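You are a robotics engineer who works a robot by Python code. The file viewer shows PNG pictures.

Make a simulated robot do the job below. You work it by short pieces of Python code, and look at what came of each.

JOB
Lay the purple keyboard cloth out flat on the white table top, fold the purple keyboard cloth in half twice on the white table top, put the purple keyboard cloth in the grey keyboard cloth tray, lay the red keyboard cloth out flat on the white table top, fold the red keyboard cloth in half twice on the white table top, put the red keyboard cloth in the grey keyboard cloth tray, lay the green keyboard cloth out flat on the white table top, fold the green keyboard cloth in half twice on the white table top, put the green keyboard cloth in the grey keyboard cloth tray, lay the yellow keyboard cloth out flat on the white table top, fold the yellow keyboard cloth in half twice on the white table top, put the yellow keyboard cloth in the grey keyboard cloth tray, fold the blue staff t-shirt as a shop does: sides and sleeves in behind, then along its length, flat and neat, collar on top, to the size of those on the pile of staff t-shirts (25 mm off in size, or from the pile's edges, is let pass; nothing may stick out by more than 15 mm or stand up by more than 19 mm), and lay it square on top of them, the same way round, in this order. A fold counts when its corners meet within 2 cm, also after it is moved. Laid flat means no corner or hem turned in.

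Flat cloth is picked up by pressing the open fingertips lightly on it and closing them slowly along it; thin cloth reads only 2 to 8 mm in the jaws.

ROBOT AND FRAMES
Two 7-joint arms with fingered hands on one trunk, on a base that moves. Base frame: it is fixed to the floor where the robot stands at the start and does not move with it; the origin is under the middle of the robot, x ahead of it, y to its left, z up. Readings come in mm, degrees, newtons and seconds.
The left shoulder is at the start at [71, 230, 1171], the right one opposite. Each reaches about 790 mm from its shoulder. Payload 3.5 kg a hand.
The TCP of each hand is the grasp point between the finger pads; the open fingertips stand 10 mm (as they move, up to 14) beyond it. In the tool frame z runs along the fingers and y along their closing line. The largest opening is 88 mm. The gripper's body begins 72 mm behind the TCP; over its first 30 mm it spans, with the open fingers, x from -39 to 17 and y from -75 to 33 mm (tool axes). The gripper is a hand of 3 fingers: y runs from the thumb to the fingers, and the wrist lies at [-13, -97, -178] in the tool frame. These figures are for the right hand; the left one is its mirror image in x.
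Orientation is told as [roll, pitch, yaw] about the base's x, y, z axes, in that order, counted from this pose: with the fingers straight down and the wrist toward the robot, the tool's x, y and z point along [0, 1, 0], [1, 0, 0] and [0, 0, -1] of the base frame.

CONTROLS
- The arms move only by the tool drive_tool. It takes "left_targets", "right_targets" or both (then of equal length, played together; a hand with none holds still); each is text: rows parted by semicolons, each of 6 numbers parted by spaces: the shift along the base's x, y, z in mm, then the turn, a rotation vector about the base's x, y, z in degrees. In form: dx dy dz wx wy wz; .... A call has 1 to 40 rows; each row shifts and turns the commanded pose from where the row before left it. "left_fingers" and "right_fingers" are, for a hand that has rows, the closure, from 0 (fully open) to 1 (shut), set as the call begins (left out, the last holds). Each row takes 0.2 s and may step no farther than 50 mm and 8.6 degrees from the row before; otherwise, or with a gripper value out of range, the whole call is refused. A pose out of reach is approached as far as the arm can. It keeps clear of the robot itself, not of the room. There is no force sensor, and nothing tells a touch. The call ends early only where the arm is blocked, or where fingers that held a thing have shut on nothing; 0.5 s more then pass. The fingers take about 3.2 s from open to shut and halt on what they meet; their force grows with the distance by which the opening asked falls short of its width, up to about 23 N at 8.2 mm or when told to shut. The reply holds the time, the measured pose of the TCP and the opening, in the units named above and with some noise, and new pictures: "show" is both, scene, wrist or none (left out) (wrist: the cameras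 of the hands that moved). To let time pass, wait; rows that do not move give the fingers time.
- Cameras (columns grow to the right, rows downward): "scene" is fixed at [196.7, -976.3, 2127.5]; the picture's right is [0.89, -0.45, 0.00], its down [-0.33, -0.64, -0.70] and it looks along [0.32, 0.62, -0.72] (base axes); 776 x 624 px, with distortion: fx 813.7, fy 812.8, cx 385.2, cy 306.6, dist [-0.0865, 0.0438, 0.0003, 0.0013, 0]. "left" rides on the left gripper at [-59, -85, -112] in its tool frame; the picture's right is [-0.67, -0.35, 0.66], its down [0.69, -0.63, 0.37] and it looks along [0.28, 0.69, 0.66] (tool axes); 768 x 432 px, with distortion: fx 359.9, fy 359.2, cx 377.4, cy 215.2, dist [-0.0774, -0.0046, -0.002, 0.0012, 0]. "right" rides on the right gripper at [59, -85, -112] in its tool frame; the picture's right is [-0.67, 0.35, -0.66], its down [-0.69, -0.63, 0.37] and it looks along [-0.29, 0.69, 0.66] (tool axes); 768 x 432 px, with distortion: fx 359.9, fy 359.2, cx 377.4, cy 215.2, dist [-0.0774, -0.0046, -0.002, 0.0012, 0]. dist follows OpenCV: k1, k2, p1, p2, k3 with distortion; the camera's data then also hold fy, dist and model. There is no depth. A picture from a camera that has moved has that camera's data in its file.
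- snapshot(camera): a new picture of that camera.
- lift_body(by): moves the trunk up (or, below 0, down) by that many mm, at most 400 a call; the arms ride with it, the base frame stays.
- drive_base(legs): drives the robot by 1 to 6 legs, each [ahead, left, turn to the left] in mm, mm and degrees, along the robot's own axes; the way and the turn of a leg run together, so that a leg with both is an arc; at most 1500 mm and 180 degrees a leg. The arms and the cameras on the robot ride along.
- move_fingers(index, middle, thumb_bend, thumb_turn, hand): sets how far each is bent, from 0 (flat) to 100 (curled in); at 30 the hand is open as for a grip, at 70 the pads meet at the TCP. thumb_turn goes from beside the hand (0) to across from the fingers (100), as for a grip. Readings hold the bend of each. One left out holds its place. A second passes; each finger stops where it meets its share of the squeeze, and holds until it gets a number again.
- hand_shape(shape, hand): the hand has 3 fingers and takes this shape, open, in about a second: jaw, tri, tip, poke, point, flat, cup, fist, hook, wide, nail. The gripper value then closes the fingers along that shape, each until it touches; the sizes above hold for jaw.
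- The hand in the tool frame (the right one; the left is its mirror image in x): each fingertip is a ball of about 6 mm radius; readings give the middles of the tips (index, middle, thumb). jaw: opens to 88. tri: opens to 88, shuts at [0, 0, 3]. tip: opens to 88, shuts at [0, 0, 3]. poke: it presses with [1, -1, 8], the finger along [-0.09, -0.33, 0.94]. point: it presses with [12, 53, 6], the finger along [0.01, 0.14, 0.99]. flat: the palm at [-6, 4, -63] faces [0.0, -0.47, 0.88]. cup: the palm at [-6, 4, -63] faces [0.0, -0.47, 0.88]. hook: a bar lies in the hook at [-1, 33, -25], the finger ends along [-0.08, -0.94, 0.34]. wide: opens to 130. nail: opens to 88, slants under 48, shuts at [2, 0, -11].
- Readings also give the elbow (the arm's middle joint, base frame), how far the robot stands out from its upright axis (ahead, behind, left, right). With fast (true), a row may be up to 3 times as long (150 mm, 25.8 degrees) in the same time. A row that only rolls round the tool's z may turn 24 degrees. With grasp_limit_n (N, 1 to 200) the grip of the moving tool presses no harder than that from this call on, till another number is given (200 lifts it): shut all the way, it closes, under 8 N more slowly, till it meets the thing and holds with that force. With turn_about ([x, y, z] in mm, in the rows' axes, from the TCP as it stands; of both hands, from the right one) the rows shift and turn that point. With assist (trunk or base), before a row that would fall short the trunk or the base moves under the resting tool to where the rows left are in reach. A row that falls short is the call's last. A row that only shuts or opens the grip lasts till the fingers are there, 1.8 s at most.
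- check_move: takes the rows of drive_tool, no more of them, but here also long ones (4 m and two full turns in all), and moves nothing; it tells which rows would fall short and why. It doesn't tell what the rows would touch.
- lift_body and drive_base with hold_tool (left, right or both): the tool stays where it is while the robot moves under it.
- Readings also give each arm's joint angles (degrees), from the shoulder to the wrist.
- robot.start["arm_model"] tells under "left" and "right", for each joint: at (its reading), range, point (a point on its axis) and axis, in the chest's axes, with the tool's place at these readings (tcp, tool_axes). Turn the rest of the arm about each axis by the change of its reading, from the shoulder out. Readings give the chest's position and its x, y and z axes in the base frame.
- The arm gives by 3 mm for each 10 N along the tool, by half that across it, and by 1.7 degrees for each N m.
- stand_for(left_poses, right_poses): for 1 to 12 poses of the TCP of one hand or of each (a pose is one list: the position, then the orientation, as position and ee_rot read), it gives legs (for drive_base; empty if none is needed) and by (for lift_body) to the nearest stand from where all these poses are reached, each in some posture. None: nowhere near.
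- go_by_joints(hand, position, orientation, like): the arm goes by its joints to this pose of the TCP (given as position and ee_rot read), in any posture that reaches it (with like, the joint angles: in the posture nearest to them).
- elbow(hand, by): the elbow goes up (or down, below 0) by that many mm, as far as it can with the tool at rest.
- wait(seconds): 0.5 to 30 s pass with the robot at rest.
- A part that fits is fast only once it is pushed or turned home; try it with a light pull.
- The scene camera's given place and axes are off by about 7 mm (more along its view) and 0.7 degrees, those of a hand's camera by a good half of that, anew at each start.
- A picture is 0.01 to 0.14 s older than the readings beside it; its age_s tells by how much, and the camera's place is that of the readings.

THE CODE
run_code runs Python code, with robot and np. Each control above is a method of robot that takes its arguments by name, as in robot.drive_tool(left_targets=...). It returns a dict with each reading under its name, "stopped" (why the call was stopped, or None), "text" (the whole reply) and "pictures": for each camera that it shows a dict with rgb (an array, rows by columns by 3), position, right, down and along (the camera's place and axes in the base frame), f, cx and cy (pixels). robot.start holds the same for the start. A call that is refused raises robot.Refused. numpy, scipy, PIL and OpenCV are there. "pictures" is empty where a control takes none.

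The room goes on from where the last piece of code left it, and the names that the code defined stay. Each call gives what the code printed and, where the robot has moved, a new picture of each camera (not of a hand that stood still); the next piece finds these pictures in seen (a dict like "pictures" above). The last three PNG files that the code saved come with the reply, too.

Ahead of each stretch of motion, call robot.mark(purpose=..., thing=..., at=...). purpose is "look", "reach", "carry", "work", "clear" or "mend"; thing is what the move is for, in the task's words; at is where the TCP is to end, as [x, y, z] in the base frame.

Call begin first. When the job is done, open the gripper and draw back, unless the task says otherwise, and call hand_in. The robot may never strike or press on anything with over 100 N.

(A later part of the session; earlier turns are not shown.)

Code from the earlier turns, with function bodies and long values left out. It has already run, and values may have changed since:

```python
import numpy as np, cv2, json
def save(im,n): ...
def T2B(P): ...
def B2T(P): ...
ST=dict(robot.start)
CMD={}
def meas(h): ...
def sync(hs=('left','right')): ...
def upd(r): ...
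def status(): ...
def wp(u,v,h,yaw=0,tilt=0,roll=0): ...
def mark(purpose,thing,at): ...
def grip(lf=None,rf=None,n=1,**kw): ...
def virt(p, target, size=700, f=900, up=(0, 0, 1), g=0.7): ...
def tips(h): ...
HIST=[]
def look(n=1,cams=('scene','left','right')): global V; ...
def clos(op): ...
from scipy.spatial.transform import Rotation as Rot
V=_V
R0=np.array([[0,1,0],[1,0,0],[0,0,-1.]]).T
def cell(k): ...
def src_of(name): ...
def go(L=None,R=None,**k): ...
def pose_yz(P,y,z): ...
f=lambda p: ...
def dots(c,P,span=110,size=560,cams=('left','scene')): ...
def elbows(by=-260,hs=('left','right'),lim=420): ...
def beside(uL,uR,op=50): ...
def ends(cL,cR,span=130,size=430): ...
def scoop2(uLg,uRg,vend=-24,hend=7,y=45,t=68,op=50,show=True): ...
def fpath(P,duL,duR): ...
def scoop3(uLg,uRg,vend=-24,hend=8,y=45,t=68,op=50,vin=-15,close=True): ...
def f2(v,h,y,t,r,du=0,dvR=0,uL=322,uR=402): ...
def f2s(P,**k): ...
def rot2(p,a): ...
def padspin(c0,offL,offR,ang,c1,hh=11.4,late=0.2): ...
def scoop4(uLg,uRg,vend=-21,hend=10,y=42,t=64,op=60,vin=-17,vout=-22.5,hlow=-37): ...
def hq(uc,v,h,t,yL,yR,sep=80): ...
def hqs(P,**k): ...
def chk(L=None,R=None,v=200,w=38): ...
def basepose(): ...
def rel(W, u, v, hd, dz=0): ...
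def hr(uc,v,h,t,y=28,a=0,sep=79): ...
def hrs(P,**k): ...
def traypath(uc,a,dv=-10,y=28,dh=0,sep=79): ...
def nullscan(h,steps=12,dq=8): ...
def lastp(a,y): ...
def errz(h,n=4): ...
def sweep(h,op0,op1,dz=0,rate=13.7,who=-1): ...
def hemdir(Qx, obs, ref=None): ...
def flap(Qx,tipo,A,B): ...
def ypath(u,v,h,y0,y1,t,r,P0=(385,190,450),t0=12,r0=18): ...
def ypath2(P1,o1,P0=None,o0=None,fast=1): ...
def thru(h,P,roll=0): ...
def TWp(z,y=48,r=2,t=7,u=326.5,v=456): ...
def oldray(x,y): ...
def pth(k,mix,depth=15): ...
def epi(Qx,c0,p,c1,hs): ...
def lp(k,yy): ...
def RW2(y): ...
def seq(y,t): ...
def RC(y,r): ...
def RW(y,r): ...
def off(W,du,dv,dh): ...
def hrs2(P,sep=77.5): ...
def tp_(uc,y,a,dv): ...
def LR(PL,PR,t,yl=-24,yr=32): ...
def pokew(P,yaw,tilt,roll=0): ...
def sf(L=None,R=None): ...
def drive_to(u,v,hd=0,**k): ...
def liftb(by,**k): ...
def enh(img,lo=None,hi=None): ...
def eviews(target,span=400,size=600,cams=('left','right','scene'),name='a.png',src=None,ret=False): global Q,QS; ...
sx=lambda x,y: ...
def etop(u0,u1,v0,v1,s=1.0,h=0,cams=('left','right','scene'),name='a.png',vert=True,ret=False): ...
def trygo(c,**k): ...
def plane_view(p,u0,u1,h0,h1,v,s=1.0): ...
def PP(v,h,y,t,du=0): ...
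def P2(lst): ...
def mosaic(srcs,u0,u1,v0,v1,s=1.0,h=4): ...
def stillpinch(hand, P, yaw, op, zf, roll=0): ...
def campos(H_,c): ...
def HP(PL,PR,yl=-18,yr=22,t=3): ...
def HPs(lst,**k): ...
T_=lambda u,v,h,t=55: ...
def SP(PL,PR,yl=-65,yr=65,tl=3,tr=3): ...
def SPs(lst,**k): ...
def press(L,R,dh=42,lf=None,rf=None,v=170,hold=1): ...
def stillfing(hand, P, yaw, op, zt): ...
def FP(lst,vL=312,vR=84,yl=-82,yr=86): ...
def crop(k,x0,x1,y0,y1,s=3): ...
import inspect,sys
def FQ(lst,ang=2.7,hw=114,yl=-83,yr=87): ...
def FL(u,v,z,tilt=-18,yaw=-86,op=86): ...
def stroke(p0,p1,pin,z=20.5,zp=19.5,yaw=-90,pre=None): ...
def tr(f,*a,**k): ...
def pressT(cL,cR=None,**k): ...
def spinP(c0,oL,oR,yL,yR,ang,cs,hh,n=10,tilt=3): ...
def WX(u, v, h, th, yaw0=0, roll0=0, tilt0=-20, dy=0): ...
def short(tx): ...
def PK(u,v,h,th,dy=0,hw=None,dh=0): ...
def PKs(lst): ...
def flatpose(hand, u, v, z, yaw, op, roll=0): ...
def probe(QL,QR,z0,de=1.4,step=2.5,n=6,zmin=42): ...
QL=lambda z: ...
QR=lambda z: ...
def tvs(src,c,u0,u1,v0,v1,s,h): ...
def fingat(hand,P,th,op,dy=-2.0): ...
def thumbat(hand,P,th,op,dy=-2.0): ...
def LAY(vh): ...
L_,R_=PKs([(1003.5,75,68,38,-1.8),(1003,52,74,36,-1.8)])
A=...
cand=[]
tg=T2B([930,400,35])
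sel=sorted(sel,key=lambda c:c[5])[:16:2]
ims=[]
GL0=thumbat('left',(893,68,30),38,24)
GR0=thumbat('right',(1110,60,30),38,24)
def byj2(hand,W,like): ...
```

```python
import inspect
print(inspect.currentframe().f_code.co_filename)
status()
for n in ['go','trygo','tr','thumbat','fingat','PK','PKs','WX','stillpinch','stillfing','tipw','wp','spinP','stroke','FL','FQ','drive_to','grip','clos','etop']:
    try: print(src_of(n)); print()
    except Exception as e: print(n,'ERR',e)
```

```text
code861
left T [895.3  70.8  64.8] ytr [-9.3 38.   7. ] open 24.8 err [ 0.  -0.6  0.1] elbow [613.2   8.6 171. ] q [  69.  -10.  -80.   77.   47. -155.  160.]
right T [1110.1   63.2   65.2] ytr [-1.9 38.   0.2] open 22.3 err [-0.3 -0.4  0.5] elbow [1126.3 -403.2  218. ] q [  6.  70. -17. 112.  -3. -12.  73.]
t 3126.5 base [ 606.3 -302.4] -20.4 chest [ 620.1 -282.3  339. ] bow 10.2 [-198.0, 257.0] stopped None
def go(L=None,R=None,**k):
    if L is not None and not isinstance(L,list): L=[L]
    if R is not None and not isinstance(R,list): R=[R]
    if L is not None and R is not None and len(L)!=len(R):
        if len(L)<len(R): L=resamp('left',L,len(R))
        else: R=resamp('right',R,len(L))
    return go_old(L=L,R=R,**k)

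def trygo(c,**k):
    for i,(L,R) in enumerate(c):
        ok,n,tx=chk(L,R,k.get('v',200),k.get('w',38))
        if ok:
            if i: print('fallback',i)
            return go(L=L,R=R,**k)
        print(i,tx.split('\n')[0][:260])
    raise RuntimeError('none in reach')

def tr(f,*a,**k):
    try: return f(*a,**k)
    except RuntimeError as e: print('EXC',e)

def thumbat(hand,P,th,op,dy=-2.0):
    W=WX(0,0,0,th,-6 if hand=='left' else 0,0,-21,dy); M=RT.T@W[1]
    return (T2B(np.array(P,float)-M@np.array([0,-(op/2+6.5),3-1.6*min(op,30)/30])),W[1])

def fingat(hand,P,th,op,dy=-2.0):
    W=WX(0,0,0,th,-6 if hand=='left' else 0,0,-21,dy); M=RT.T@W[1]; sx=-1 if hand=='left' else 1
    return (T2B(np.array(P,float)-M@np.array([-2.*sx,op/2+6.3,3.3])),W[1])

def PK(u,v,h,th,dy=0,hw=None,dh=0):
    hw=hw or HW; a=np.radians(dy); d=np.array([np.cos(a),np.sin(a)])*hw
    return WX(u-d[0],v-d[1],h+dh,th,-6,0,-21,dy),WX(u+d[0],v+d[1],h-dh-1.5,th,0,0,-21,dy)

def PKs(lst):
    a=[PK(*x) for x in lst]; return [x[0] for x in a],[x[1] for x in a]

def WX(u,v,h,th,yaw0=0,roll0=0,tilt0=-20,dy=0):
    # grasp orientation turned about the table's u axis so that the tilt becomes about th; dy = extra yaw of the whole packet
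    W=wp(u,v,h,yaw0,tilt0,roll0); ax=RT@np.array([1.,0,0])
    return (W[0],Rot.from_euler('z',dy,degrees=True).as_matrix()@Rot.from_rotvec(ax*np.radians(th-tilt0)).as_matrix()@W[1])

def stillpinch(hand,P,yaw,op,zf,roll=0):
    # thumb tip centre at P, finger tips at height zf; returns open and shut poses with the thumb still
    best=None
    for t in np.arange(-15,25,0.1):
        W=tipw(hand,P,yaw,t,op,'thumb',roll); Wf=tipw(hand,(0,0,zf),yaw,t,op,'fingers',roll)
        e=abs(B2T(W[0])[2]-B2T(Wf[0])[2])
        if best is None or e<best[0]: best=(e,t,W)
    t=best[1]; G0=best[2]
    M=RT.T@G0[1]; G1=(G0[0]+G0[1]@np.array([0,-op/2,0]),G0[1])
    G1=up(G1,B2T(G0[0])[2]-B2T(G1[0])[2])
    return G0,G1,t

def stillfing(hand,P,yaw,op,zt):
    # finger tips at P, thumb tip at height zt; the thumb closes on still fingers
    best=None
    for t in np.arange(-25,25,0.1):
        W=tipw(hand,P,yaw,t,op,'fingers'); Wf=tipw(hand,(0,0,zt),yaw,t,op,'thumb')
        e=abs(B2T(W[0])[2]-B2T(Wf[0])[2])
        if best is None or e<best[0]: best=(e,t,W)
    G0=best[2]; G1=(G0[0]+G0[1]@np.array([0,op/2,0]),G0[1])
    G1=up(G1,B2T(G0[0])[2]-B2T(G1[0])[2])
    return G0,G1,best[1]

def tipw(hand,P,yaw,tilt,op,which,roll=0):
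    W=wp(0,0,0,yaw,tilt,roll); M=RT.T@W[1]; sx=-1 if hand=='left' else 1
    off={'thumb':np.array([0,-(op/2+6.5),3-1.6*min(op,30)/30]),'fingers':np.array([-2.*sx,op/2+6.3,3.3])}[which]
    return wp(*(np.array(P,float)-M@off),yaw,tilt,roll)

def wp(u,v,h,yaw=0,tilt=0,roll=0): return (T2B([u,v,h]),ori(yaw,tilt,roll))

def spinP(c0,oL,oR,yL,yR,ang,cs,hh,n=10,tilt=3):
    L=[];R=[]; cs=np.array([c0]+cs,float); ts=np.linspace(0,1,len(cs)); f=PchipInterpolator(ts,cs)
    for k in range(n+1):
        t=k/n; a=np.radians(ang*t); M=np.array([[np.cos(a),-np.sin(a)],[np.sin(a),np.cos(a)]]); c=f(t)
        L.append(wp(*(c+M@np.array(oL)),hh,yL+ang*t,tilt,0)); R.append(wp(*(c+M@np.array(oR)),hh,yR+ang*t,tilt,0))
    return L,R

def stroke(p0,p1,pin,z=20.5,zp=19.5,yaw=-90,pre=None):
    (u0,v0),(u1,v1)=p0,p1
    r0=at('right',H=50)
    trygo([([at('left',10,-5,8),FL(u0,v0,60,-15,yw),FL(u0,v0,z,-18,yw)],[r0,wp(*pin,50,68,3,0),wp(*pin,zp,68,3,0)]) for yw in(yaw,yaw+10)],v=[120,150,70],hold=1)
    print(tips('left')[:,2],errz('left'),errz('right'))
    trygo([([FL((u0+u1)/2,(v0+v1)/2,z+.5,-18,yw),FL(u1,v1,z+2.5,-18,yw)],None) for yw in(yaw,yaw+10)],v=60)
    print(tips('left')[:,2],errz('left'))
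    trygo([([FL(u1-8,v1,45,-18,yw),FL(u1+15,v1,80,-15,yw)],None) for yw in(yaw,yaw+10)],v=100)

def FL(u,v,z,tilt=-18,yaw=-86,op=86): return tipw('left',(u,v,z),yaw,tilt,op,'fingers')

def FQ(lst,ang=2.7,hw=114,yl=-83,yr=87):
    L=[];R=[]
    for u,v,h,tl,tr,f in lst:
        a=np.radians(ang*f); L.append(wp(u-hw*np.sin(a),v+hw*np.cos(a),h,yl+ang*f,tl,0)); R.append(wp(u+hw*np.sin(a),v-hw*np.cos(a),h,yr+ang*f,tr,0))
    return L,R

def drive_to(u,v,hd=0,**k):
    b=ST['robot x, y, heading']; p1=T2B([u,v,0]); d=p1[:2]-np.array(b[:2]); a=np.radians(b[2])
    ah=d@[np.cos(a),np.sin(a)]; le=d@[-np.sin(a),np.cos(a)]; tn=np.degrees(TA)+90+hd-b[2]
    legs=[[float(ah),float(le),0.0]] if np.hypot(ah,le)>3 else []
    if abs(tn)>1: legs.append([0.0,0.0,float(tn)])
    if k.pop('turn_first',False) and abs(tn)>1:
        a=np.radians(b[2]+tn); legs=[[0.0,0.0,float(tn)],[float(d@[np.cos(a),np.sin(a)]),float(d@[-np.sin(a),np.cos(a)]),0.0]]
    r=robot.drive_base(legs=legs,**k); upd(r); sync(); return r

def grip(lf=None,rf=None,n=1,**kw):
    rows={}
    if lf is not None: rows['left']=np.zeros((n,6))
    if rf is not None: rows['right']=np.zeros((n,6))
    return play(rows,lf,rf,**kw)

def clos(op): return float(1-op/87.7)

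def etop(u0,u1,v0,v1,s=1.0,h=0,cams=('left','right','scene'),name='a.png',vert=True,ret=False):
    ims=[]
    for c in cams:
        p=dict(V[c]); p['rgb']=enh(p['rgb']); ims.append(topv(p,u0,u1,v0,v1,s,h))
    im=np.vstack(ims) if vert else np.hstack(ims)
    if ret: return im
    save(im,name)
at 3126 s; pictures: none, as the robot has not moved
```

```python
look(2)
im=np.vstack([enh(V['left']['rgb']),enh(V['right']['rgb'])]); save(im,'a.png')
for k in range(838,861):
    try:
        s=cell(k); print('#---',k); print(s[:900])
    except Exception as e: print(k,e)
```

```text
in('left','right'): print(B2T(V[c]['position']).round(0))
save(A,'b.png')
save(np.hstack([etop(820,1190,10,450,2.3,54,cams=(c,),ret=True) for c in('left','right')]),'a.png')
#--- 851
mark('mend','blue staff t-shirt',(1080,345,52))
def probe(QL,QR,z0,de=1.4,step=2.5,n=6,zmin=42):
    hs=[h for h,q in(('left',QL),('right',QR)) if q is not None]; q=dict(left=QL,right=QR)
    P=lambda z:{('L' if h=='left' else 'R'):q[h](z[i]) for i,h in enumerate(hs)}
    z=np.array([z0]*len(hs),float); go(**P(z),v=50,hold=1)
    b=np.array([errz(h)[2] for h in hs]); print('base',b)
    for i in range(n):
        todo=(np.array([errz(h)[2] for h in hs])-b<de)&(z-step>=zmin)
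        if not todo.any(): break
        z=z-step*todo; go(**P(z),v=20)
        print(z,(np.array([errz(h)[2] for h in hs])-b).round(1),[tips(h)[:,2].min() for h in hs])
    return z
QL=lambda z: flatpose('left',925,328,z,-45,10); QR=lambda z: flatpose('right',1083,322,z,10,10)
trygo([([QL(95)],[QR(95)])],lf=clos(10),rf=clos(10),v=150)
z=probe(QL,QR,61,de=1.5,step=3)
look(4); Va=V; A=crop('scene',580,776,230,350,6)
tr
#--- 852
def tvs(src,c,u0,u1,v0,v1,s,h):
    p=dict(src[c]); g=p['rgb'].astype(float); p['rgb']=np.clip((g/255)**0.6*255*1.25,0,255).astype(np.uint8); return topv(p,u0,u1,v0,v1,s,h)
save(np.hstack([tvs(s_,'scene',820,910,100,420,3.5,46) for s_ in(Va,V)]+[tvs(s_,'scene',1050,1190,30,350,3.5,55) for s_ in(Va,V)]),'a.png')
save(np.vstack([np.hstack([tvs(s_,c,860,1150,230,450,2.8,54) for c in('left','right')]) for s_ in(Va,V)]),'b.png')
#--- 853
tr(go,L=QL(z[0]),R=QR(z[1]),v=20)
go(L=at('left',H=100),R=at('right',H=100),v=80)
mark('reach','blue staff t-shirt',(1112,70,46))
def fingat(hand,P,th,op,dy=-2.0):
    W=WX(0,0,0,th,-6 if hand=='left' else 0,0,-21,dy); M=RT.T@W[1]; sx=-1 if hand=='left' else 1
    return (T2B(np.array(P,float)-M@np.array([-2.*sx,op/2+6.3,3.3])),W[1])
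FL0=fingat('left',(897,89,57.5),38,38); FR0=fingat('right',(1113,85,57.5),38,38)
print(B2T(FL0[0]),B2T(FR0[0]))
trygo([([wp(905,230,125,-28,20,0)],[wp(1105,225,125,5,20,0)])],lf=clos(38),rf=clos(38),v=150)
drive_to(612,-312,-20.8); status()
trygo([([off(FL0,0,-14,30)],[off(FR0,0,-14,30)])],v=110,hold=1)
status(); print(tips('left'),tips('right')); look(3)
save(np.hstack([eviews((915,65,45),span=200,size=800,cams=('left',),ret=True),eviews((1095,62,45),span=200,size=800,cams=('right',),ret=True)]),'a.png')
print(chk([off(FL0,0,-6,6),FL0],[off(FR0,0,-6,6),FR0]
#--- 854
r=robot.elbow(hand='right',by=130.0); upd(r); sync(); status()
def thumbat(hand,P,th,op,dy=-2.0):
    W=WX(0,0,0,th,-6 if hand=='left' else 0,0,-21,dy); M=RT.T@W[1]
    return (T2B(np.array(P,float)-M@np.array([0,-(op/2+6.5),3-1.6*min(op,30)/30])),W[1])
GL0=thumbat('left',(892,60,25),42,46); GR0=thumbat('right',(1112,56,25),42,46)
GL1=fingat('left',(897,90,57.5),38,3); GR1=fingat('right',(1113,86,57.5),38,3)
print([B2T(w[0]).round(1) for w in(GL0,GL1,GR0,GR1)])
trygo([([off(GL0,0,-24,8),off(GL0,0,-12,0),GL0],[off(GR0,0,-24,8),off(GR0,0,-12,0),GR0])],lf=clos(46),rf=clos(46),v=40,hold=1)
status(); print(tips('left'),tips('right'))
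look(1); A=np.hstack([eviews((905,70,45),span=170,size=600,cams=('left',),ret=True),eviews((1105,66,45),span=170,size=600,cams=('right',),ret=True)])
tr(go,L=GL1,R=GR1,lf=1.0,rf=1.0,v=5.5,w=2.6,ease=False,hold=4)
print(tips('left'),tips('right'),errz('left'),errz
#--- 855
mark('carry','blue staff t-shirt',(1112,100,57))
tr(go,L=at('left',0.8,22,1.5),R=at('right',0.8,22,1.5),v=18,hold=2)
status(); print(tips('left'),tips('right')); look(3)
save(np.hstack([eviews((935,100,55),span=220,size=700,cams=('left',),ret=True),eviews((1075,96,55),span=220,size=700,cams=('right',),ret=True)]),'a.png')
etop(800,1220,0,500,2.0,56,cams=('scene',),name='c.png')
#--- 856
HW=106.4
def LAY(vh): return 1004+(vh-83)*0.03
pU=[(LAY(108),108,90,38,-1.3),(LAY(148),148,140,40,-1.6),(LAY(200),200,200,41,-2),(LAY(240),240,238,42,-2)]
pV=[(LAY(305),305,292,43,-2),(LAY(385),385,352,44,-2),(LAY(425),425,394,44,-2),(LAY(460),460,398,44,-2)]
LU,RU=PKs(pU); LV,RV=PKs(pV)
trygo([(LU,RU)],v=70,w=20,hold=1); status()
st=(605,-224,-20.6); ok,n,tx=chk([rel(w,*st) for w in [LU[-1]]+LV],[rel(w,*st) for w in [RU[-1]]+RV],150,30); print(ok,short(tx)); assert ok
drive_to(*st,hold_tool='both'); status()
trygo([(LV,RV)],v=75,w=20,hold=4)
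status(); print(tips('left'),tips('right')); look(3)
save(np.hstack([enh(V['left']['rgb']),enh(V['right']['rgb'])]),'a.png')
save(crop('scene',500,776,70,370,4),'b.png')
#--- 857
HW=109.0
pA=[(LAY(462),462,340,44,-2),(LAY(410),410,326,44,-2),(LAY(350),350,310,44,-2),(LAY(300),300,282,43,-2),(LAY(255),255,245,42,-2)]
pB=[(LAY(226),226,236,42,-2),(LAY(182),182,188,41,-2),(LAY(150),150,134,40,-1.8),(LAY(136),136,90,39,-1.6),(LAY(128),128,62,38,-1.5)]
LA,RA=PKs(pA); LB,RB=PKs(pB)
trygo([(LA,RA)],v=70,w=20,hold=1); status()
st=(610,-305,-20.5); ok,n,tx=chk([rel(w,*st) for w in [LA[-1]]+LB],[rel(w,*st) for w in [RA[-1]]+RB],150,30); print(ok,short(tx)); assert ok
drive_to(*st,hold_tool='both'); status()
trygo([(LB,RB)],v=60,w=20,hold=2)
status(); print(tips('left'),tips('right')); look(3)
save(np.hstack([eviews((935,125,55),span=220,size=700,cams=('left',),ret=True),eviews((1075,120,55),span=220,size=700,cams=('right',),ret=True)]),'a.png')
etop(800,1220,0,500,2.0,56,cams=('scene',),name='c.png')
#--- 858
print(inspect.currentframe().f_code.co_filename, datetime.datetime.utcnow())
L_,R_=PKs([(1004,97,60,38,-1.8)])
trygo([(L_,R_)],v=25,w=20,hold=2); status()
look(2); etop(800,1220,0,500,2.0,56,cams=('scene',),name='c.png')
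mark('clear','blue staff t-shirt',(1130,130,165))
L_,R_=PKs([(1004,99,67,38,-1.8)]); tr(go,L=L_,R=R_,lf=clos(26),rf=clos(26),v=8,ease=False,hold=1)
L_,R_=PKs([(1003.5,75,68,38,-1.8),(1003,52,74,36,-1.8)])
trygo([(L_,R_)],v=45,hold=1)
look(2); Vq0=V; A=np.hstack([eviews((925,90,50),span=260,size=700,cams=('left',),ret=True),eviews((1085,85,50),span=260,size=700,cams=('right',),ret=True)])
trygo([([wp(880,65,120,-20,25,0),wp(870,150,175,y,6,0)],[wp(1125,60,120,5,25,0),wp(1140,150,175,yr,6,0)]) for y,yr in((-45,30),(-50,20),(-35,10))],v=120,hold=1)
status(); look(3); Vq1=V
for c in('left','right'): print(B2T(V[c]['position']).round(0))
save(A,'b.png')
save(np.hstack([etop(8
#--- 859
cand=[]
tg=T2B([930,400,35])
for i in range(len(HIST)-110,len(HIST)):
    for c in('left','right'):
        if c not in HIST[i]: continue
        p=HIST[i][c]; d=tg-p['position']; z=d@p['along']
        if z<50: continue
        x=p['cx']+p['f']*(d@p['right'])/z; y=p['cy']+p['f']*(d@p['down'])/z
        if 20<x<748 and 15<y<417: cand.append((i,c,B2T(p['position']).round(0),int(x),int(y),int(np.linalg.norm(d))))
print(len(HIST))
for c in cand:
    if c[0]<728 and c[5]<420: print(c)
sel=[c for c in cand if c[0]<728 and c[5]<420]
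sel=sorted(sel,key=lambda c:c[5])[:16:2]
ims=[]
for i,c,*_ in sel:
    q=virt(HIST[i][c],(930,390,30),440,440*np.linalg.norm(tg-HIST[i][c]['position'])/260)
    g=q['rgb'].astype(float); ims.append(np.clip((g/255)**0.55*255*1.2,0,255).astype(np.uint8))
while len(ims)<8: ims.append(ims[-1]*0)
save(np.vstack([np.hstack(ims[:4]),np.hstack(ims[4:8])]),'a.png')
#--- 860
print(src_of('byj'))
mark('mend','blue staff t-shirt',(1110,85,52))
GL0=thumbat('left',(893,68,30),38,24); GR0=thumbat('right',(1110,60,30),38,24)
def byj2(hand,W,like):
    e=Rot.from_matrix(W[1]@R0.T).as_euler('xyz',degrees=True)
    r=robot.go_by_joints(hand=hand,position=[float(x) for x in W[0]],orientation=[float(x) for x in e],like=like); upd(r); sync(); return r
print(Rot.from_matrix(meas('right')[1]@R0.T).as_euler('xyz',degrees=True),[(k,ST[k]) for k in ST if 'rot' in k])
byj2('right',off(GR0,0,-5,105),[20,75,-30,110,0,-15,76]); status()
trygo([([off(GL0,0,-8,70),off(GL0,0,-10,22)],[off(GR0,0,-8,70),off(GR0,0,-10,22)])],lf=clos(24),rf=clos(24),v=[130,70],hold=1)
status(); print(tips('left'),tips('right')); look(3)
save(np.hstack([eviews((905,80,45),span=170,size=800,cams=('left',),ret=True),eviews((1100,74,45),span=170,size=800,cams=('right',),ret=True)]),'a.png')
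at 3126 s; pictures: a.png
```

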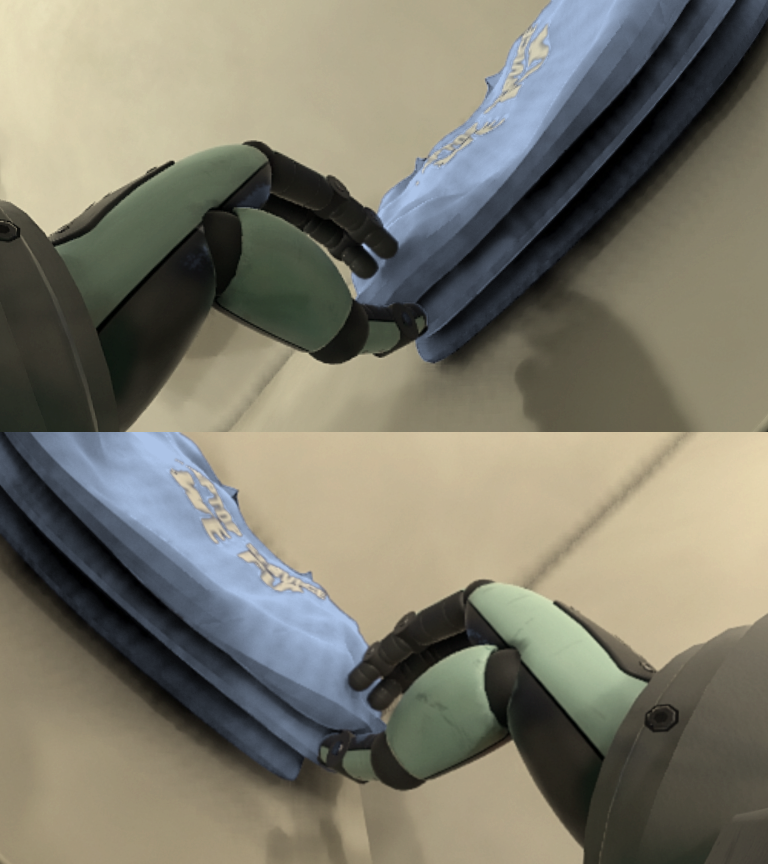

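```python
mark('mend','blue staff t-shirt',(1113,95,54))
cands=[]
for th in (27,31,36):
    A0=fingat('left',(897,108,58.5),th,32); B0=fingat('right',(1113,102,58.5),th,32)
    A1=fingat('left',(897,107,58),th+3,3); B1=fingat('right',(1113,101,58),th+3,3)
    ok,n,tx=chk([off(A0,0,-6,8),A0,A1],[off(B0,0,-6,8),B0,B1],100,30); print(th,ok,short(tx))
    if ok: break
assert ok
go(L=[off(A0,0,-8,9),A0],R=[off(B0,0,-8,9),B0],lf=clos(32),rf=clos(32),v=40,w=15,hold=1)
print(tips('left'),tips('right'),errz('left'),errz('right'))
look(1); A=np.hstack([eviews((905,85,48),span=150,size=600,cams=('left',),ret=True),eviews((1105,80,48),span=150,size=600,cams=('right',),ret=True)])
save(A,'a.png')
```

```text
27 True every row is in reach
[[904.3 106.5  58.3]
 [889.9 108.2  59.4]
 [892.2  66.7  39.9]] [[1105.4  102.2   60.4]
 [1119.6  101.3   59.8]
 [1109.1   61.6   39.3]] [-0.  -0.2  0.6] [-0.6 -0.3  1.5]
at 3128 s; pictures: scene, right, left, a.png
```

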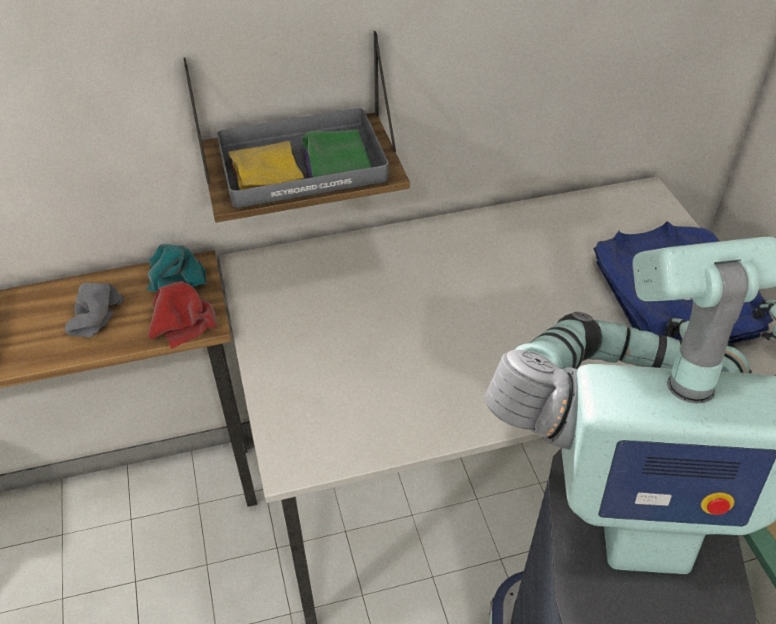

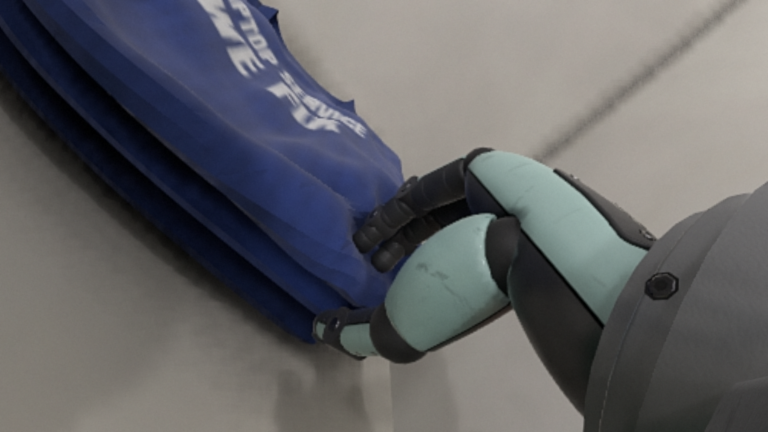

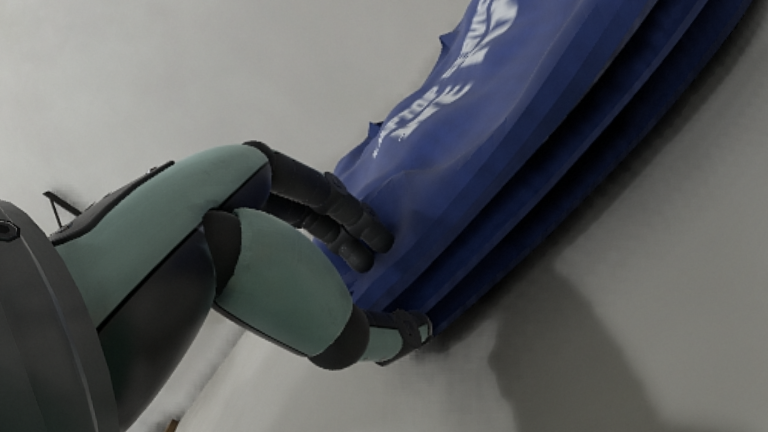

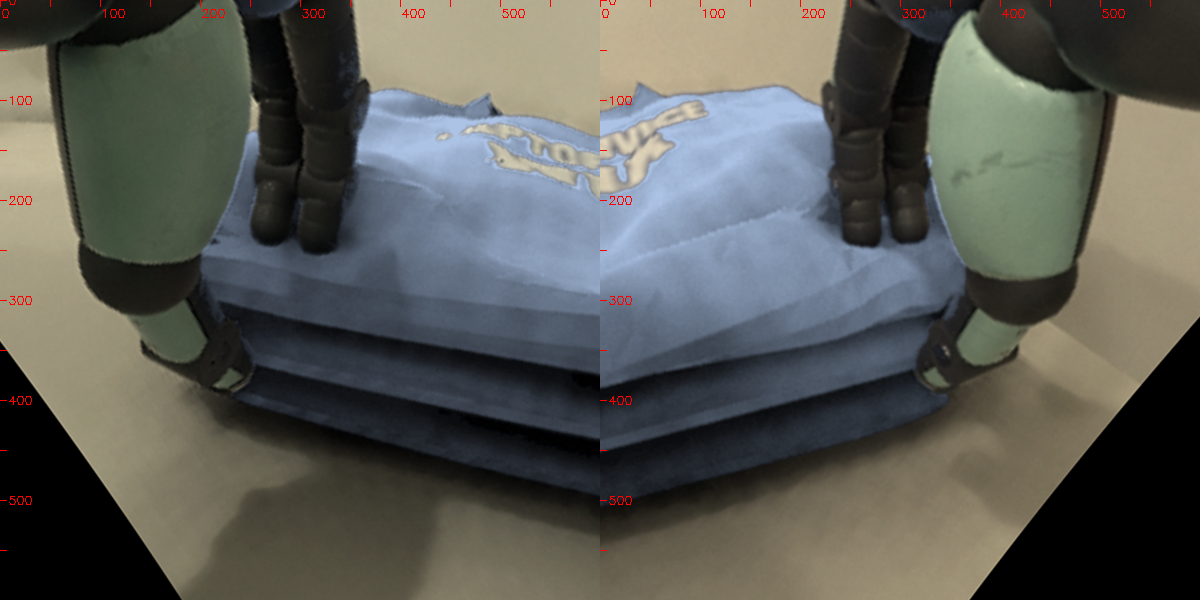

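```python
A1=fingat('left',(897,107,58),30,3); B1=fingat('right',(1113,101,58),30,3)
tr(go,L=A1,R=B1,lf=1.0,rf=1.0,v=12.5,w=5,ease=False,hold=4)
print(tips('left'),tips('right'),errz('left'),errz('right'))
look(1); A=np.hstack([eviews((905,85,48),span=150,size=600,cams=('left',),ret=True),eviews((1105,80,48),span=150,size=600,cams=('right',),ret=True)])
mark('carry','blue staff t-shirt',(1113,110,85))
HW=107.0
L_,R_=PKs([(1005,108,84,35,-1.5)]); print(B2T(L_[0][0]),B2T(R_[0][0]),B2T(CMD['left'][0]),B2T(CMD['right'][0]))
tr(go,L=L_,R=R_,v=35,w=12,hold=1)
status(); print(tips('left'),tips('right')); look(2)
B=np.hstack([eviews((915,100,70),span=200,size=600,cams=('left',),ret=True),eviews((1095,95,70),span=200,size=600,cams=('right',),ret=True)])
save(np.vstack([A,B]),'a.png')
```

```text
[[902.5 101.2  54.2]
 [888.6 104.2  54. ]
 [895.5  94.   49.8]] [[1104.    99.7   57.1]
 [1119.3   94.4   56.6]
 [1111.2   88.9   53. ]] [-0.4  0.3 -0.1] [-0.7 -0.8  1.2]
[898.  110.8  84. ] [1112.   105.2   82.5] [898.1  98.4  56.8] [1110.7   92.7   57. ]
left T [898.4 110.8  82.9] ytr [-8.5 34.7  6.2] open 0.0 err [ 0.4 -0.  -1.1] elbow [617.6  46.3 221. ] q [  80.   -4.  -82.   78.   59. -148.  161.]
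right T [1111.8  104.8   83.1] ytr [-1.5 35.2  0.1] open 0.0 err [-0.2 -0.4  0.6] elbow [1146.1 -356.2  248. ] q [ 22.  75. -30. 108.   8. -16.  73.]
t 3133.8 base [ 606.2 -302.3] -20.4 chest [ 620.1 -281.8  339.6] bow 10.2 [-198.0, 257.0] stopped None
[[903.3 113.5  80.6]
 [889.3 116.3  80.6]
 [896.3 106.6  75.6]] [[1105.8  112.7   82.7]
 [1121.   107.5   81.8]
 [1113.   102.4   77.6]]
at 3134 s; pictures: scene, right, left, a.png
```

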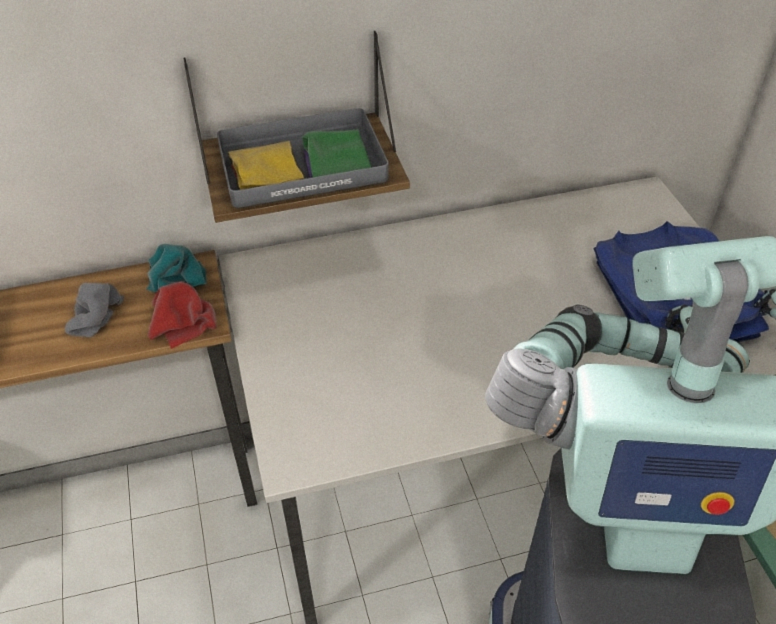

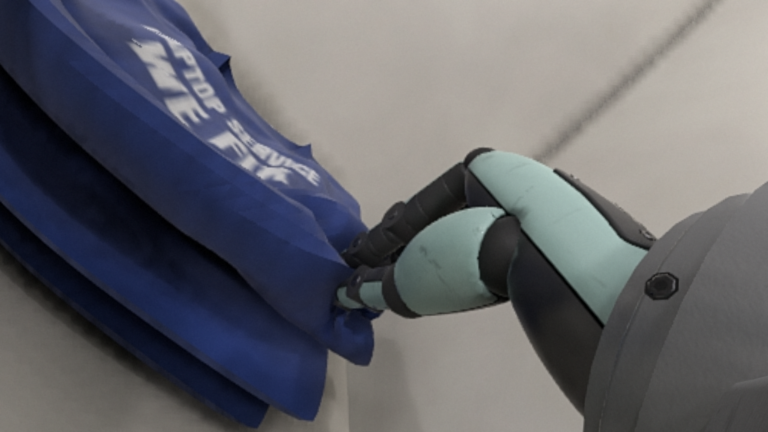

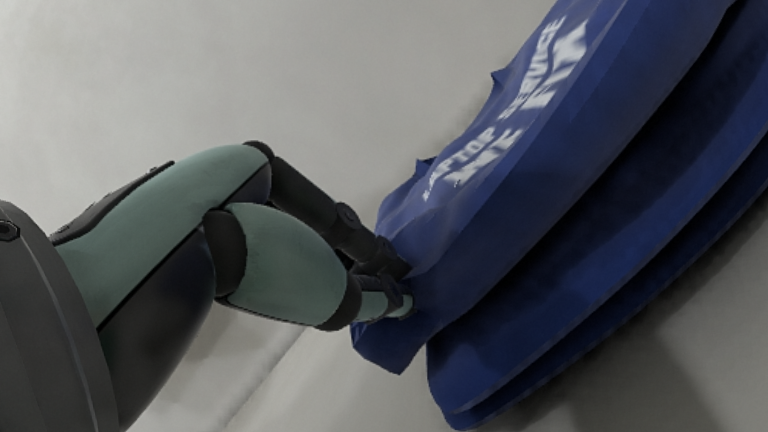

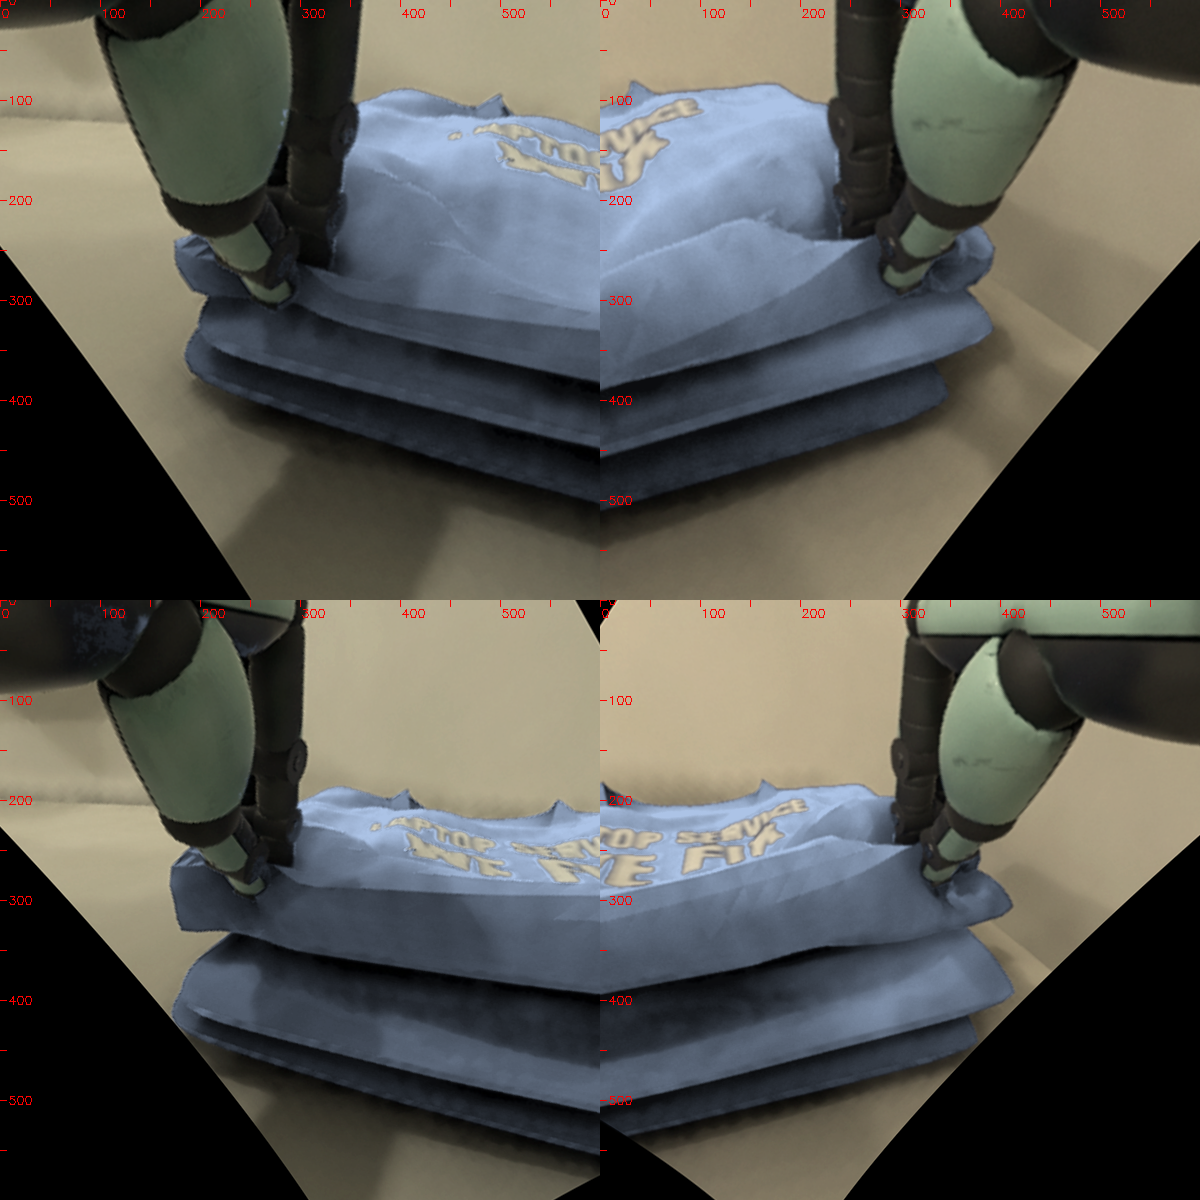

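```python
print(inspect.currentframe().f_code.co_filename)
status()
mark('mend','blue staff t-shirt',(1112,60,60))
L_,R_=PKs([(1004,85,76,37,-1.5),(1003.5,64,62,38,-1.5)])
tr(go,L=L_,R=R_,v=30,w=12,hold=1)
tr(grip,clos(46),clos(46),1)
GL0=thumbat('left',(892,60,24),42,46); GR0=thumbat('right',(1112,55,24),42,46)
tr(go,L=[off(GL0,0,-32,14),off(GL0,0,-26,1)],R=[off(GR0,0,-32,14),off(GR0,0,-26,1)],lf=clos(46),rf=clos(46),v=35,w=15,hold=2)
status(); print(tips('left'),tips('right')); look(2)
save(np.hstack([eviews((905,60,42),span=170,size=750,cams=('left',),ret=True),eviews((1105,55,42),span=170,size=750,cams=('right',),ret=True)]),'a.png')
```

```text
code865
left T [898.4 110.8  82.9] ytr [-8.5 34.7  6.2] open 0.0 err [ 0.4 -0.  -1.1] elbow [617.6  46.3 221. ] q [  80.   -4.  -82.   78.   59. -148.  161.]
right T [1111.8  104.8   83.1] ytr [-1.5 35.2  0.1] open 0.0 err [-0.2 -0.4  0.6] elbow [1146.1 -356.2  248. ] q [ 22.  75. -30. 108.   8. -16.  73.]
t 3133.8 base [ 606.2 -302.3] -20.4 chest [ 620.1 -281.8  339.6] bow 10.2 [-198.0, 257.0] stopped None
left T [895.9  55.2  44.7] ytr [-9.8 41.8  7.6] open 46.3 err [ 0.3  0.4 -0.9] elbow [614.6 -12.6 156. ] q [  65.  -13.  -83.   72.   40. -154.  159.]
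right T [1112.2   49.3   46.1] ytr [-1.9 42.3 -0.1] open 45.6 err [-0.5 -0.7  0.3] elbow [1097.8 -423.5  177. ] q [ -0.  60. -11. 109.  -9.  -4.  66.]
t 3139.6 base [ 606.2 -302.3] -20.4 chest [ 620.  -282.5  339. ] bow 10.2 [-198.0, 257.0] stopped None
[[904.6  79.   60.6]
 [890.4  79.7  63.7]
 [891.7  34.8  22.2]] [[1107.7   72.5   63.6]
 [1122.7   72.3   63.1]
 [1111.6   29.4   23.8]]
at 3141 s; pictures: scene, right, left, a.png
```

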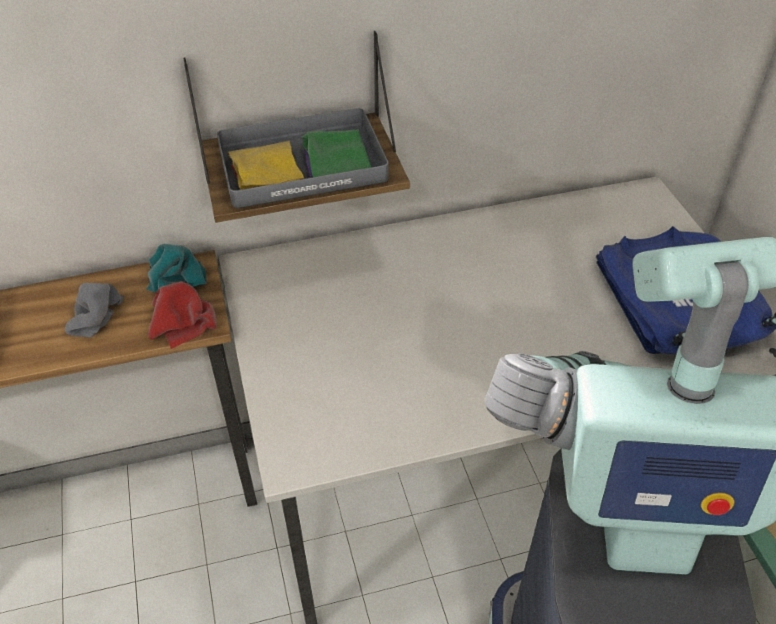

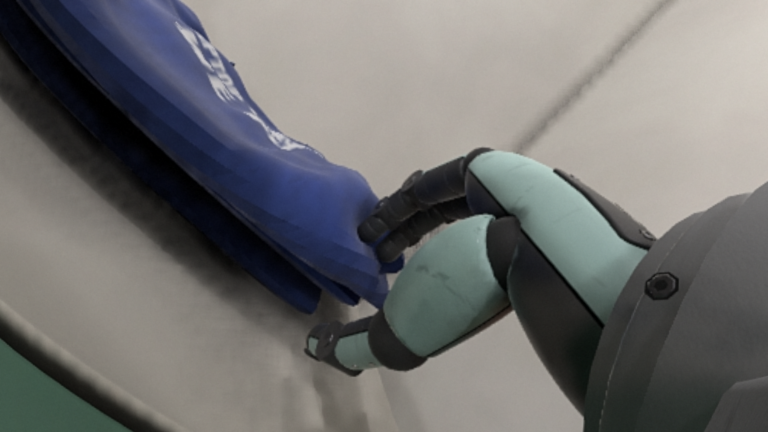

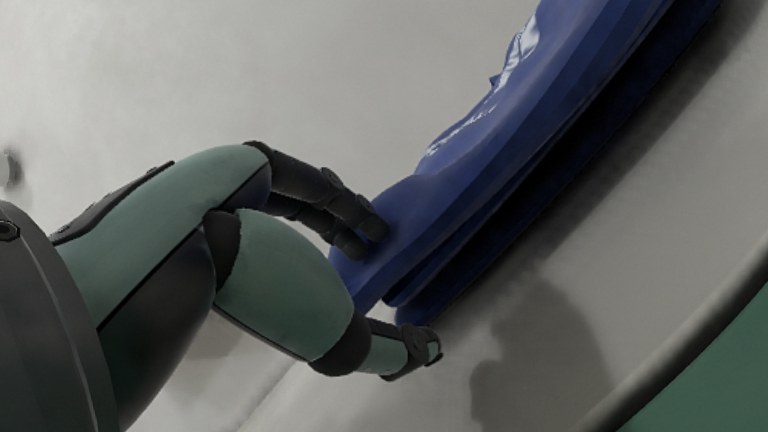

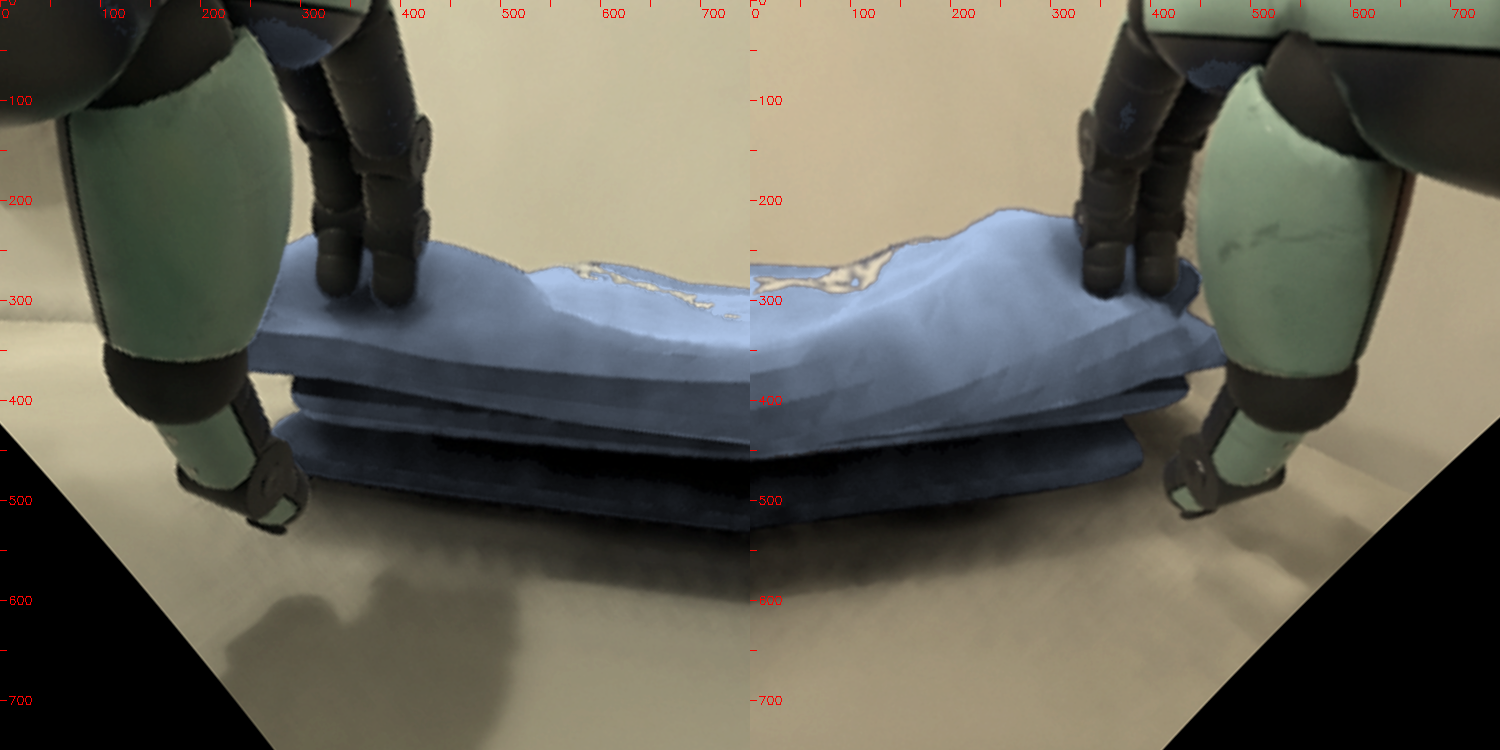

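```python
GL0=thumbat('left',(892,62,24),42,56); GR0=thumbat('right',(1112,55,24),42,56)
GL1=fingat('left',(897,92,57.5),38,3); GR1=fingat('right',(1113,86,57.5),38,3)
trygo([([off(GL0,0,-22,1),GL0],[off(GR0,0,-22,1),GR0])],lf=clos(56),rf=clos(56),v=35,hold=1)
print(tips('left'),tips('right'))
d=np.linalg.norm(GL1[0]-GL0[0]); print(d)
tr(go,L=GL1,R=GR1,lf=1.0,rf=1.0,v=max(3.5,d/1.7),w=2.4,ease=False,hold=4)
print(tips('left'),tips('right'),errz('left'),errz('right'))
mark('carry','blue staff t-shirt',(1112,105,88))
L_,R_=PKs([(1005,104,88,38,-1.5)])
tr(go,L=L_,R=R_,v=35,w=12,hold=1)
status(); print(tips('left'),tips('right')); look(2)
save(np.hstack([eviews((915,95,72),span=200,size=750,cams=('left',),ret=True),eviews((1095,90,72),span=200,size=750,cams=('right',),ret=True)]),'a.png')
```

```text
[[904.9 113.   67.3]
 [891.3 114.3  69.1]
 [890.9  62.4  22. ]] [[1108.6  106.    69.1]
 [1122.8  105.8   69.9]
 [1112.1   55.9   24.1]]
7.911499642148913
[[904.4  87.5  52.8]
 [886.2  90.2  54.3]
 [896.5  79.3  45.7]] [[1105.5   86.3   58.3]
 [1121.3   82.7   54.8]
 [1109.6   72.4   47.4]] [-0.2  0.5 -0.1] [-0.8 -0.1  1.4]
left T [898.3 107.6  87.6] ytr [-8.9 37.7  6.8] open 0.0 err [ 0.2  0.8 -0.4] elbow [608.3  27.  185. ] q [  72.   -7.  -76.   78.   42. -148.  150.]
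right T [1111.8  101.1   86.7] ytr [-1.7 38.1  0.1] open 0.0 err [-0.1 -0.1  0.2] elbow [1140.8 -365.4  235. ] q [ 17.  73. -25. 109.   1. -14.  76.]
t 3149.7 base [ 606.2 -302.3] -20.4 chest [ 620.2 -282.   339.6] bow 10.2 [-198.0, 257.0] stopped None
[[904.8 111.   85.4]
 [887.4 113.3  87.1]
 [897.  102.6  78.3]] [[1107.4  109.5   88.3]
 [1120.9  107.3   84.1]
 [1111.6   95.6   77.5]]
at 3150 s; pictures: scene, right, left, a.png
```

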